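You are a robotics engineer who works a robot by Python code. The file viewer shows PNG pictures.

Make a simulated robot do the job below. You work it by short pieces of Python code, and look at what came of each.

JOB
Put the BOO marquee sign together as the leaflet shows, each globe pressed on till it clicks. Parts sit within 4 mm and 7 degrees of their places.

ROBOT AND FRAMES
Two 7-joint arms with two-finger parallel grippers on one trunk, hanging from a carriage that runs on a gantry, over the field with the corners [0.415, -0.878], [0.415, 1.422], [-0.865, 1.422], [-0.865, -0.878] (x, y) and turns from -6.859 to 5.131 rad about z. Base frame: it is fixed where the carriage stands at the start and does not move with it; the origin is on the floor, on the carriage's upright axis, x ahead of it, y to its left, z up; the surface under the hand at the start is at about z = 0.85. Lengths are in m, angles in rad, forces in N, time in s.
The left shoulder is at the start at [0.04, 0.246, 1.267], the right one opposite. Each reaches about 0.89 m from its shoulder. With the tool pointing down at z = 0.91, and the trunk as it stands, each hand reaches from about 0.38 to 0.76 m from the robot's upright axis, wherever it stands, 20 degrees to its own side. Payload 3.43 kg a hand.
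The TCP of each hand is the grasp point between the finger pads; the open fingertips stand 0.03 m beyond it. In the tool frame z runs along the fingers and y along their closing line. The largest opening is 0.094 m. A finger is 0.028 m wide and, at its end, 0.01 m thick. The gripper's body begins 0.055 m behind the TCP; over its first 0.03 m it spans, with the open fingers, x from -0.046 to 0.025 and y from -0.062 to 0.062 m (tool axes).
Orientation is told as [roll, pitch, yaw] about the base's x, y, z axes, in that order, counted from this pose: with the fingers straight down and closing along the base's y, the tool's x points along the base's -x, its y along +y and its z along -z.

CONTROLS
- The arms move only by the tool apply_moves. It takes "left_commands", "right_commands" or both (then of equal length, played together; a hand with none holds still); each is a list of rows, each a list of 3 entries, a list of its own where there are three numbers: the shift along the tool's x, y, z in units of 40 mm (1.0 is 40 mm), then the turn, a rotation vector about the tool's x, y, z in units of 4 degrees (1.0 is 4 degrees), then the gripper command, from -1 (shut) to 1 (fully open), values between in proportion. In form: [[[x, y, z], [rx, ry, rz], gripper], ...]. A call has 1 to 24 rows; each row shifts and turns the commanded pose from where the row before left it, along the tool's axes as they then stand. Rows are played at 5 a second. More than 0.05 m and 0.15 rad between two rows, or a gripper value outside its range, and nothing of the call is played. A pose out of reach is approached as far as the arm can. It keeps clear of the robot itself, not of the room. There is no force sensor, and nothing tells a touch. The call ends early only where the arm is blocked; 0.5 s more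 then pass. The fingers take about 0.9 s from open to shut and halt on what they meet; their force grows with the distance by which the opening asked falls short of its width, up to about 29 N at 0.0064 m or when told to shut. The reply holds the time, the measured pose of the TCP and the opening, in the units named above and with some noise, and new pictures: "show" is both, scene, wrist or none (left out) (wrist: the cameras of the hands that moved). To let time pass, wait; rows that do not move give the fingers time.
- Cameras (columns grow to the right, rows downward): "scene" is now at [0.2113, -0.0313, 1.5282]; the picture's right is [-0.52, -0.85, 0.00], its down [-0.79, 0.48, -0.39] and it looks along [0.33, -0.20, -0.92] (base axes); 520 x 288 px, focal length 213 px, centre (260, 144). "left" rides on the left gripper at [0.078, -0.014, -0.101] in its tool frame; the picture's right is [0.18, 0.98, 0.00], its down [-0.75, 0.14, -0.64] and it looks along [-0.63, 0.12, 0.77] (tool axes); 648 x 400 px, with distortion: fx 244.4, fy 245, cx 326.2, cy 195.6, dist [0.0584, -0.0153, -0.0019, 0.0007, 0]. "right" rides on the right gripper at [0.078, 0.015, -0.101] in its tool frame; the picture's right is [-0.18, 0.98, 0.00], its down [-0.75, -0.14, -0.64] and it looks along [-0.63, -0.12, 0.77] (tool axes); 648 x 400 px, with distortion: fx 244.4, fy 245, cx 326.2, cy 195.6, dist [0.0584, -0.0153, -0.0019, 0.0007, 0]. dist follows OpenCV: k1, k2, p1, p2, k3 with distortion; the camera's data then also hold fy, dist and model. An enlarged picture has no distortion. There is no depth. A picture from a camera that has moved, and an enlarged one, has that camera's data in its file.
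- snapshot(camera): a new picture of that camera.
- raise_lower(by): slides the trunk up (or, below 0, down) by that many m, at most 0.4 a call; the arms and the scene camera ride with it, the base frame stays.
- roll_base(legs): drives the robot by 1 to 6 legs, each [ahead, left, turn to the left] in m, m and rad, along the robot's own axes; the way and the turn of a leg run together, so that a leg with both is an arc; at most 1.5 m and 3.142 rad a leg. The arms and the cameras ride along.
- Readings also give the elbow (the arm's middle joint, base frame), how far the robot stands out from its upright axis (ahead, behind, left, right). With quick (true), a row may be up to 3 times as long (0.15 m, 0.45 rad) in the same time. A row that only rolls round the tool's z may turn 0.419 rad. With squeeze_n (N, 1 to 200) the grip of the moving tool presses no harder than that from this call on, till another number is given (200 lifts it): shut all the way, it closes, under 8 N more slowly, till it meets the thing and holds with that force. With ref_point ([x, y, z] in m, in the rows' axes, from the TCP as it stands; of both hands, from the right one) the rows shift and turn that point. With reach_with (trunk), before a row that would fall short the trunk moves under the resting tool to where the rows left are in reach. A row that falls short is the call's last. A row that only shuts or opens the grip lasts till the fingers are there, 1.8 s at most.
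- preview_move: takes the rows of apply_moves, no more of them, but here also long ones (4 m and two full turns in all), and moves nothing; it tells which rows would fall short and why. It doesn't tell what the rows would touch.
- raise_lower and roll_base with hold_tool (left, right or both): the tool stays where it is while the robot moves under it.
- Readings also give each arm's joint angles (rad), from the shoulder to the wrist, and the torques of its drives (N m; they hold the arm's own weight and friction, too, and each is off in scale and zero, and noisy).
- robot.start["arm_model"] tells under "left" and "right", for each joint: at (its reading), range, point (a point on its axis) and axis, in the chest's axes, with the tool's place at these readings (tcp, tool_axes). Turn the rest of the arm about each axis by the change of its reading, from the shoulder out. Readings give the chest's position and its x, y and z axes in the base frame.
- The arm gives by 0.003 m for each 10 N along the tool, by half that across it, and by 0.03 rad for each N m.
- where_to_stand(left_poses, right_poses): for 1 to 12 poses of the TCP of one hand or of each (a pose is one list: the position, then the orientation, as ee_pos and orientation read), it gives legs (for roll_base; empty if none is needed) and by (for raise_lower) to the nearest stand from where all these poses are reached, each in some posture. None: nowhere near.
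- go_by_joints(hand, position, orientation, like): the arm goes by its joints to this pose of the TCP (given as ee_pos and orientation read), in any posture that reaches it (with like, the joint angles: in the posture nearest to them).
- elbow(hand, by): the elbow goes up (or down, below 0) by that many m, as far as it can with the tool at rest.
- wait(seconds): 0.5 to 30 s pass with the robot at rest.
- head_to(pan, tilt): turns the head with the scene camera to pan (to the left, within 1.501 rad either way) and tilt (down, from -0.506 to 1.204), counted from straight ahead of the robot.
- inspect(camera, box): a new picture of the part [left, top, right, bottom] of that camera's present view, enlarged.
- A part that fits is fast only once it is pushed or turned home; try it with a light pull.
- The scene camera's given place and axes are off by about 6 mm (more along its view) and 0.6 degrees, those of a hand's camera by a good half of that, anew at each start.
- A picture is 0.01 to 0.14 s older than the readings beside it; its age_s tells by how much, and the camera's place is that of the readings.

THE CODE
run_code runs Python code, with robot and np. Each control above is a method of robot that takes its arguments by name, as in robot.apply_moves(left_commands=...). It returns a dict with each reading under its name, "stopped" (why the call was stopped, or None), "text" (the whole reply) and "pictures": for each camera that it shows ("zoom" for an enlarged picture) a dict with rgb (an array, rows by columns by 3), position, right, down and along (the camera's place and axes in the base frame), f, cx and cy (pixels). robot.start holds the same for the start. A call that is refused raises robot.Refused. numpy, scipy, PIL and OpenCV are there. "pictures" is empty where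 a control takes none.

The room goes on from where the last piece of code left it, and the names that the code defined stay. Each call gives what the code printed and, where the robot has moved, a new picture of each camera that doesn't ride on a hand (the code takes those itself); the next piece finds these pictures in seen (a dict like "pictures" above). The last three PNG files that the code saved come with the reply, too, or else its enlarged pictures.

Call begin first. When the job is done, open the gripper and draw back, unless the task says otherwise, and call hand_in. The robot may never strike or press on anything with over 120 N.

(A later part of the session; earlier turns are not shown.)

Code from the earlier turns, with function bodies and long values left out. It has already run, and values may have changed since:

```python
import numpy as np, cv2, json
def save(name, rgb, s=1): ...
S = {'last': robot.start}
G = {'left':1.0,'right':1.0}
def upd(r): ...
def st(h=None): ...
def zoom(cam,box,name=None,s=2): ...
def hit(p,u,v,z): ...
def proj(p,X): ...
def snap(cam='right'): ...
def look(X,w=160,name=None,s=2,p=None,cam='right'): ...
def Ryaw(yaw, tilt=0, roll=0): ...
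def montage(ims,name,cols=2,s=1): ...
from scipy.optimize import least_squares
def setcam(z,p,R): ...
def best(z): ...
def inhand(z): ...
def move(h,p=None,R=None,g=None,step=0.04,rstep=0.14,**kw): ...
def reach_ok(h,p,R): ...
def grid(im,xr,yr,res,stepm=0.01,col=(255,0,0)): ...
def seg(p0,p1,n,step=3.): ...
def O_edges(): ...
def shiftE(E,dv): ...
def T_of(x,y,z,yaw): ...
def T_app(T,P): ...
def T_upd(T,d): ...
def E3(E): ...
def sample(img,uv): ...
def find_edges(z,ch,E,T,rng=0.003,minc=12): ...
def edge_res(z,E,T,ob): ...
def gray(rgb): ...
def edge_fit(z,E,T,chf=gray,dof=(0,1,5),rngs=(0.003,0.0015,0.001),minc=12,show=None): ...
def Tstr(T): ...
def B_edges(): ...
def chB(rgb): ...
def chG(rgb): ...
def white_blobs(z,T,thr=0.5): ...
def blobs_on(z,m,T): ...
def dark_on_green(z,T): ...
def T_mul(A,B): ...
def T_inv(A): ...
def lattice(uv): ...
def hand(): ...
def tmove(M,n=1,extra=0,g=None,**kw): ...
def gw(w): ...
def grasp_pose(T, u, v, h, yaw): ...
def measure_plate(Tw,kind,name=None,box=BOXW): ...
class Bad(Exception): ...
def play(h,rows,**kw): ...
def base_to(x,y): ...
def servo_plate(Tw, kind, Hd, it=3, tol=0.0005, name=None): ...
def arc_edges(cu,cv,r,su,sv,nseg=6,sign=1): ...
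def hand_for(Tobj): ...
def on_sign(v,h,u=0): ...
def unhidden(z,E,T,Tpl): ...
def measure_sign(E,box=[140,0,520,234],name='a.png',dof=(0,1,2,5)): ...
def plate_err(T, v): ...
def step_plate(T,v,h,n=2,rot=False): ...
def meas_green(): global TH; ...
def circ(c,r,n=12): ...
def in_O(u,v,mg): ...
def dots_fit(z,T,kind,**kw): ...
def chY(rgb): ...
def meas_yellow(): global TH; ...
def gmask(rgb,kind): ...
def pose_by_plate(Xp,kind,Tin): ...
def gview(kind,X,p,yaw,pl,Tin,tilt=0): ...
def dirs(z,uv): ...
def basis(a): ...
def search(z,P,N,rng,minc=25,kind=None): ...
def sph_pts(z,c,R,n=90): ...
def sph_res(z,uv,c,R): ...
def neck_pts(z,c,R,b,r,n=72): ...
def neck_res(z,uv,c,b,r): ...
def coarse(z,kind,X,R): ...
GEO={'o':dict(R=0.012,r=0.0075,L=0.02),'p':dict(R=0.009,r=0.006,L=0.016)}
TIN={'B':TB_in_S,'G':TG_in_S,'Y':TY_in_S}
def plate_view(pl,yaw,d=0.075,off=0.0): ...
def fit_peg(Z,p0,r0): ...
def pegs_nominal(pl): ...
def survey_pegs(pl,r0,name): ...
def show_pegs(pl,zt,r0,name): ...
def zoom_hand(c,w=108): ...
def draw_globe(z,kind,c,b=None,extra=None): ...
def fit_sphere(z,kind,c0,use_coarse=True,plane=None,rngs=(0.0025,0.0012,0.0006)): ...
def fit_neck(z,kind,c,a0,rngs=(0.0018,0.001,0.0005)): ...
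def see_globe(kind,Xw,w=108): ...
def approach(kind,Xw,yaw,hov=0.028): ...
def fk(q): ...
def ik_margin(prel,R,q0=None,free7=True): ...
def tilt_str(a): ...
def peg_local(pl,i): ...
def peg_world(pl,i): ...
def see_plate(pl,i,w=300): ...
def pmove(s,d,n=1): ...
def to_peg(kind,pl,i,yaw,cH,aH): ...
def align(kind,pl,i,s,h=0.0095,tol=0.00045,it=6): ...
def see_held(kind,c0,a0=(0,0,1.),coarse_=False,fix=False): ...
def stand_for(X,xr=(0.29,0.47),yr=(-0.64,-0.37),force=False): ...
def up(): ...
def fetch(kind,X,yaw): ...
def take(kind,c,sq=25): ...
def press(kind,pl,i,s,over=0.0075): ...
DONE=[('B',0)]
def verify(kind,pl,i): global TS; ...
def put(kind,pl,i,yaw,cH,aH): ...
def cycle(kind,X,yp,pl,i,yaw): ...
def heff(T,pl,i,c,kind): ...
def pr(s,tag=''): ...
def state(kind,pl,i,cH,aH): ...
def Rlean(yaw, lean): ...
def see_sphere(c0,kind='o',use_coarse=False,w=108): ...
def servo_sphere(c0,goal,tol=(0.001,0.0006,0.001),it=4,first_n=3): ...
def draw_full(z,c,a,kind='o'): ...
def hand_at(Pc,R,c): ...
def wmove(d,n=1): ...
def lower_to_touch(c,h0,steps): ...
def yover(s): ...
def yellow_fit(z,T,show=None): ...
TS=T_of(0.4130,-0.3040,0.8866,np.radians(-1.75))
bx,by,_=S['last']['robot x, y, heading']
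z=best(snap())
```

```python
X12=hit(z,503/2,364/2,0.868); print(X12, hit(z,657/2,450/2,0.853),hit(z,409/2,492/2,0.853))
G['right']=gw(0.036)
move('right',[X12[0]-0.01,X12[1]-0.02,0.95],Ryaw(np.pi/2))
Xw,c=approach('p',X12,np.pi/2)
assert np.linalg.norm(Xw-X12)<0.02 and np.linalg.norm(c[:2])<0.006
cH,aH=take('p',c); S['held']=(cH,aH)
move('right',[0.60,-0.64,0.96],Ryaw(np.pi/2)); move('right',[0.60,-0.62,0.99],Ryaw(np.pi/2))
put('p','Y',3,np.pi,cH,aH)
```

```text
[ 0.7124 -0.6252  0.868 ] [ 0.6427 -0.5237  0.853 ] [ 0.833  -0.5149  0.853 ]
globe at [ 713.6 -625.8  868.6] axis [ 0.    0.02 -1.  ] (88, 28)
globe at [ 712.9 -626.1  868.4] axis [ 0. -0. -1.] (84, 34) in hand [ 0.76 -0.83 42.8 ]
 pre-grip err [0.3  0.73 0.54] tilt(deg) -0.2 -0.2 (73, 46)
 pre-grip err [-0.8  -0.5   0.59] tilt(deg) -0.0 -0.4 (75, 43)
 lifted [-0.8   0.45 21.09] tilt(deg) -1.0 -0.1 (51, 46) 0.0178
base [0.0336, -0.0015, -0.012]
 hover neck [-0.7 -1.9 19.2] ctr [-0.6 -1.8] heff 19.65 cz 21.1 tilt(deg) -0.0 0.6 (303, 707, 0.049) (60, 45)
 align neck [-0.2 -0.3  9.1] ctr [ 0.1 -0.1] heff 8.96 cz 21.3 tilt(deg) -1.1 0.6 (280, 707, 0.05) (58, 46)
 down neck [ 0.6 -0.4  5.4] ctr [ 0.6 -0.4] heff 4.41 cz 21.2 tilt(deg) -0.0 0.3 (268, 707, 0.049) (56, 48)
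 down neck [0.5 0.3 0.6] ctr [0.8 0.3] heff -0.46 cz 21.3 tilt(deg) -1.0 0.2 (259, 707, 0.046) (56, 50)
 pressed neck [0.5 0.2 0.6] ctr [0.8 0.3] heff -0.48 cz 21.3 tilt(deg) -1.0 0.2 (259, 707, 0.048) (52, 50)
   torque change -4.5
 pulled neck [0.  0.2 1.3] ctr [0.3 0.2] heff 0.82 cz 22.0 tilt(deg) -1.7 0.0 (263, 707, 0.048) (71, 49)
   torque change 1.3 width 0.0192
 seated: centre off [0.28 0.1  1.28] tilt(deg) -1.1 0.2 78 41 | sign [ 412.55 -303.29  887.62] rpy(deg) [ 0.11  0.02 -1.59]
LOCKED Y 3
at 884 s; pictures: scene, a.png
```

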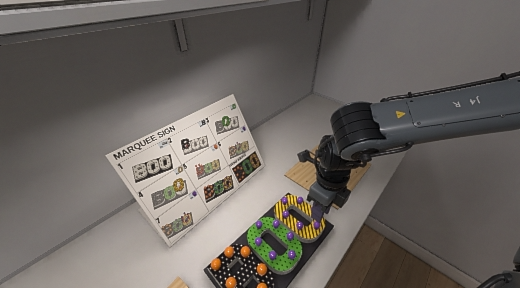

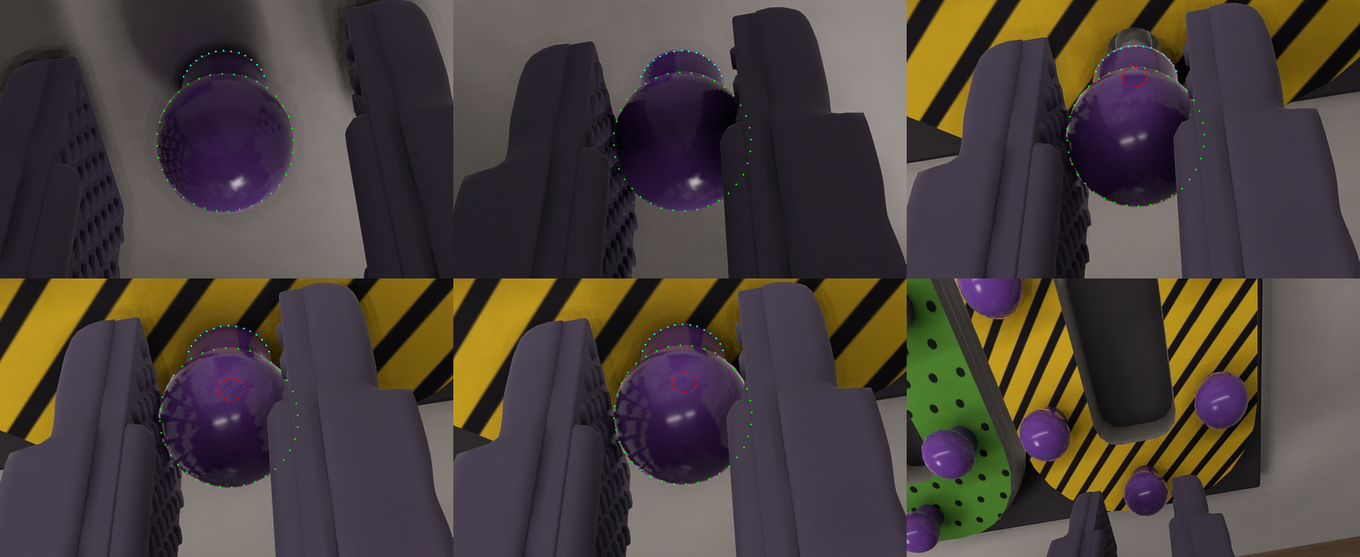

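```python
G['right']=1.0; FV={'B':[],'G':[],'Y':[]}
up(); stand_for([0.41,-0.31,0.9],xr=(0.33,0.43),yr=(-0.53,-0.43),force=True)
for pl,yaw in (('Y',3.14),('G',3.14),('B',3.14),('B',0),('G',0),('Y',0)):
    Tw=T_mul(TS,TIN[pl]); R=Ryaw(yaw); move('right',Tw[0]-R@np.array([-0.02,0,0.125]),R)
    z=inhand(look(Tw[0]+[0,0,0.01],280)); T,q=dots_fit(z,T_mul(T_inv(hand()),Tw),pl); print(pl,q,'sign',Tstr(T_mul(T_mul(hand(),T),T_inv(TIN[pl]))))
    FV[pl].append(setcam(z,*T_inv(T)))
ims=[]
for pl in 'BGY':
    kind='o' if pl=='B' else 'p'; g=GEO[kind]; im=[z['rgb'].copy() for z in FV[pl]]
    for i in range(len(pegs_nominal(pl))):
        c0=peg_local(pl,i)+[0,0,g['L']+0.0006]; c=c0.copy()
        for rng in (0.002,0.0008):
            ob=[search(z,*sph_pts(z,c,g['R']),rng) for z in FV[pl]]
            s_=least_squares(lambda x:np.concatenate([sph_res(z,o,x,g['R']) for z,o in zip(FV[pl],ob) if len(o)]),c,loss='cauchy',f_scale=0.2,x_scale=0.001); c=s_.x
        print(pl,i,np.round((c-peg_local(pl,i)-[0,0,g['L']])*1000,1),[len(o) for o in ob])
    ims+=im
montage(ims,'a.png'); print(len(DONE))
```

```text
base [0.0387, 0.1616, -0.016]
Y (491, 707, 0.053) sign [ 412.93 -304.19  888.21] rpy(deg) [ 0.16 -0.08 -1.56]
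G (39, 0.06) sign [ 413.16 -304.56  886.53] rpy(deg) [-0.    0.11 -1.7 ]
B (58, 0.07) sign [ 413.48 -305.7   888.12] rpy(deg) [ 0.01 -0.01 -1.7 ]
B (60, 0.07) sign [ 412.05 -303.3   886.81] rpy(deg) [-0.05  0.11 -1.8 ]
G (37, 0.07) sign [ 412.31 -301.72  886.96] rpy(deg) [-0.11 -0.05 -1.79]
Y (489, 707, 0.074) sign [ 411.54 -304.    886.51] rpy(deg) [-0.07 -0.01 -1.72]
B 0 [-0.1  0.1  0.5] [90, 87]
B 1 [-0.2  0.1  0.6] [73, 89]
B 2 [0.  0.1 0.9] [90, 90]
B 3 [-0.1  0.   0.9] [90, 90]
B 4 [-0.1  0.1  1. ] [90, 90]
B 5 [0.1 0.  0.7] [87, 56]
B 6 [0.1 0.  0.6] [89, 75]
G 0 [-0.1 -0.   0.4] [90, 90]
G 1 [-0.  -0.   0.7] [90, 90]
G 2 [ 0.  -0.   0.7] [90, 90]
G 3 [ 0.1 -0.   0.6] [90, 79]
G 4 [-0.  -0.1  0.6] [90, 90]
G 5 [-0.  -0.1  0.7] [90, 90]
Y 0 [-0.1  0.   0.4] [90, 90]
Y 1 [-0.   0.1  0.4] [90, 90]
Y 2 [-0.1  0.2  0.5] [90, 90]
Y 3 [-0.   0.2  0.6] [90, 76]
Y 4 [-0.1  0.2  0.5] [90, 90]
Y 5 [-0.2  0.1  0.4] [90, 90]
19
at 897 s; pictures: scene, a.png
```

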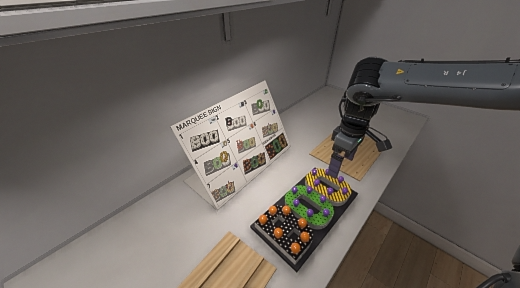

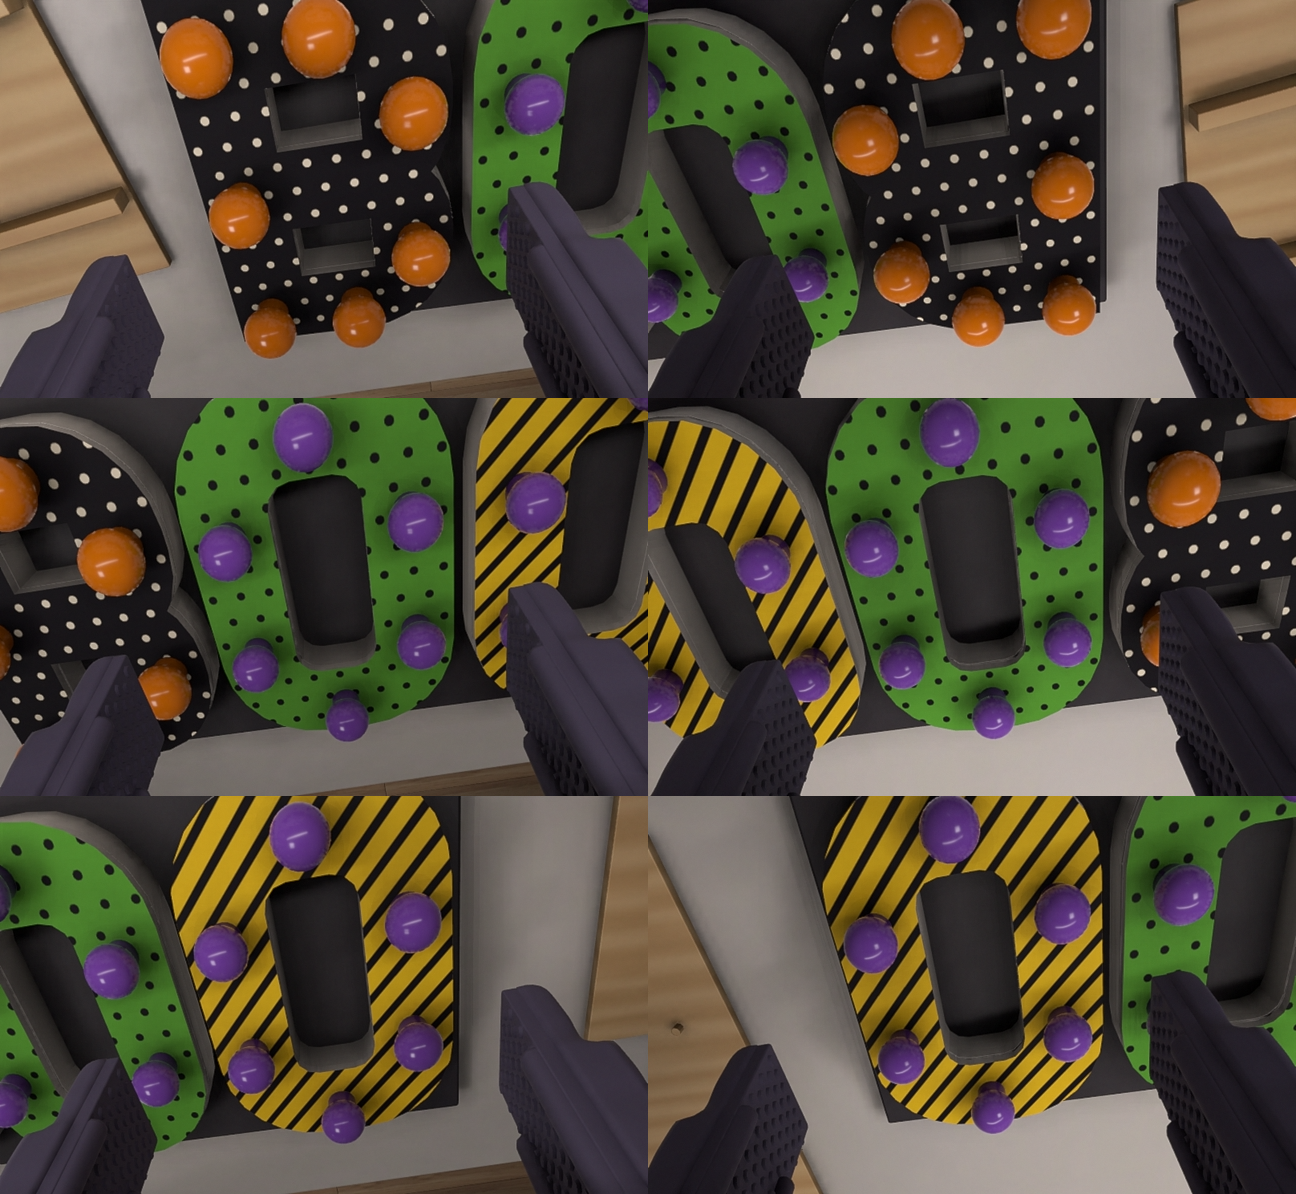

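```python
bx,by,_=S['last']['robot x, y, heading']
move('right',[bx+0.33,by-0.60,1.06],Ryaw(0),g=1)
r=upd(robot.raise_lower(by=0.10))
base_to(-0.03,-0.2)
r=upd(robot.head_to(pan=-0.2,tilt=1.0)); upd(robot.wait(seconds=2)); st()
sc=snap('scene'); u,v=proj(sc,np.array([0.52,-0.3,0.92]))[0]
zoom('scene',[u-135,v-85,u+135,v+70],'a.png',2.5)
```

```text
left [0.155  0.3819 1.1596] [ 0.     0.002 -0.029] w 0.094 q [0.681, 2.457, -0.787, 2.147, -1.271, 0.592, 1.609] elb [-0.1244, 0.2832, 1.4677]
right [ 0.2979 -0.795   1.1614] [-0.002  0.004 -0.006] w 0.0937 q [0.054, 2.276, -0.29, 1.759, -1.21, 0.648, 1.742] elb [0.0145, -0.7052, 1.4761]
t 905.9 base [-0.0325, -0.1928, -0.018] chest [-0.0326, -0.1952, 1.2601]
at 906 s; pictures: scene, a.png
```

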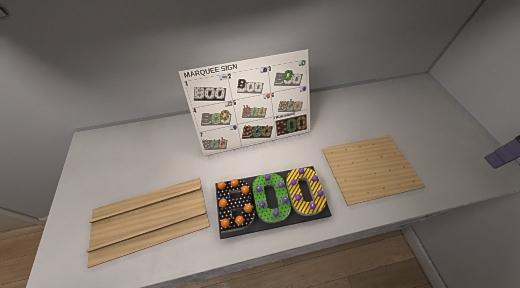

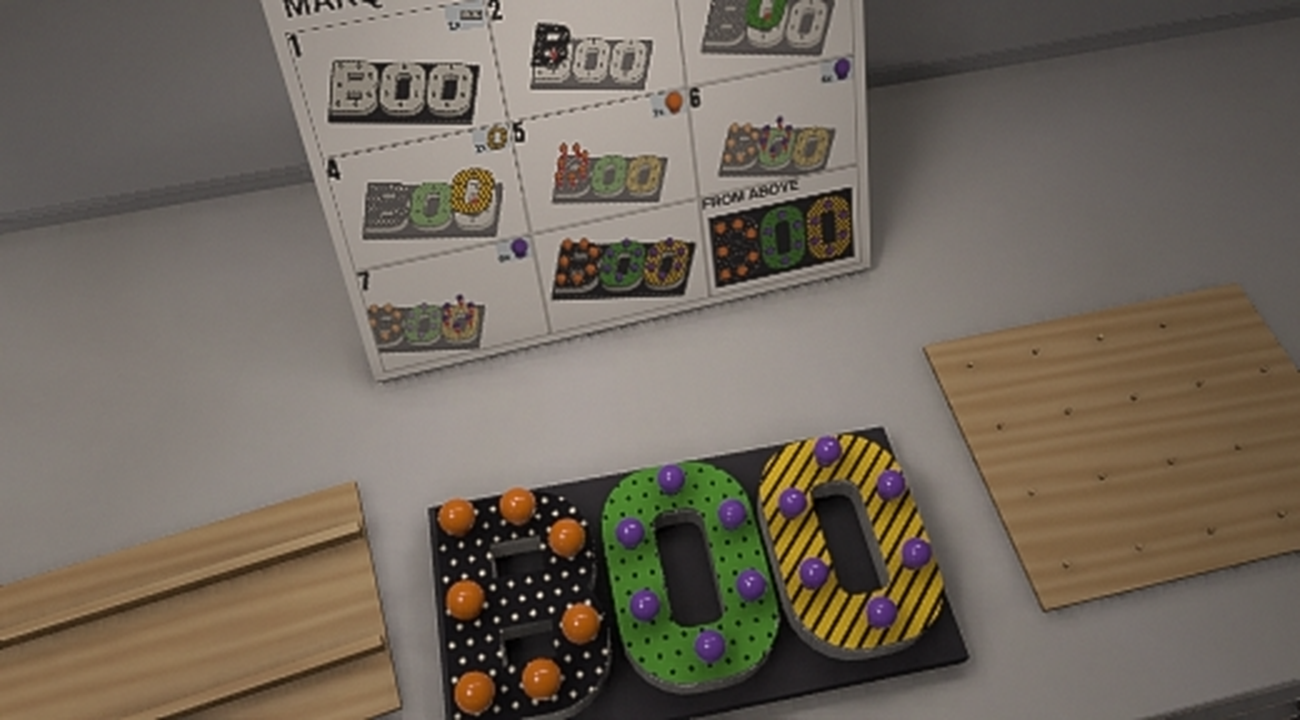

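Request:
hand_in()

```text
Handed in.
```

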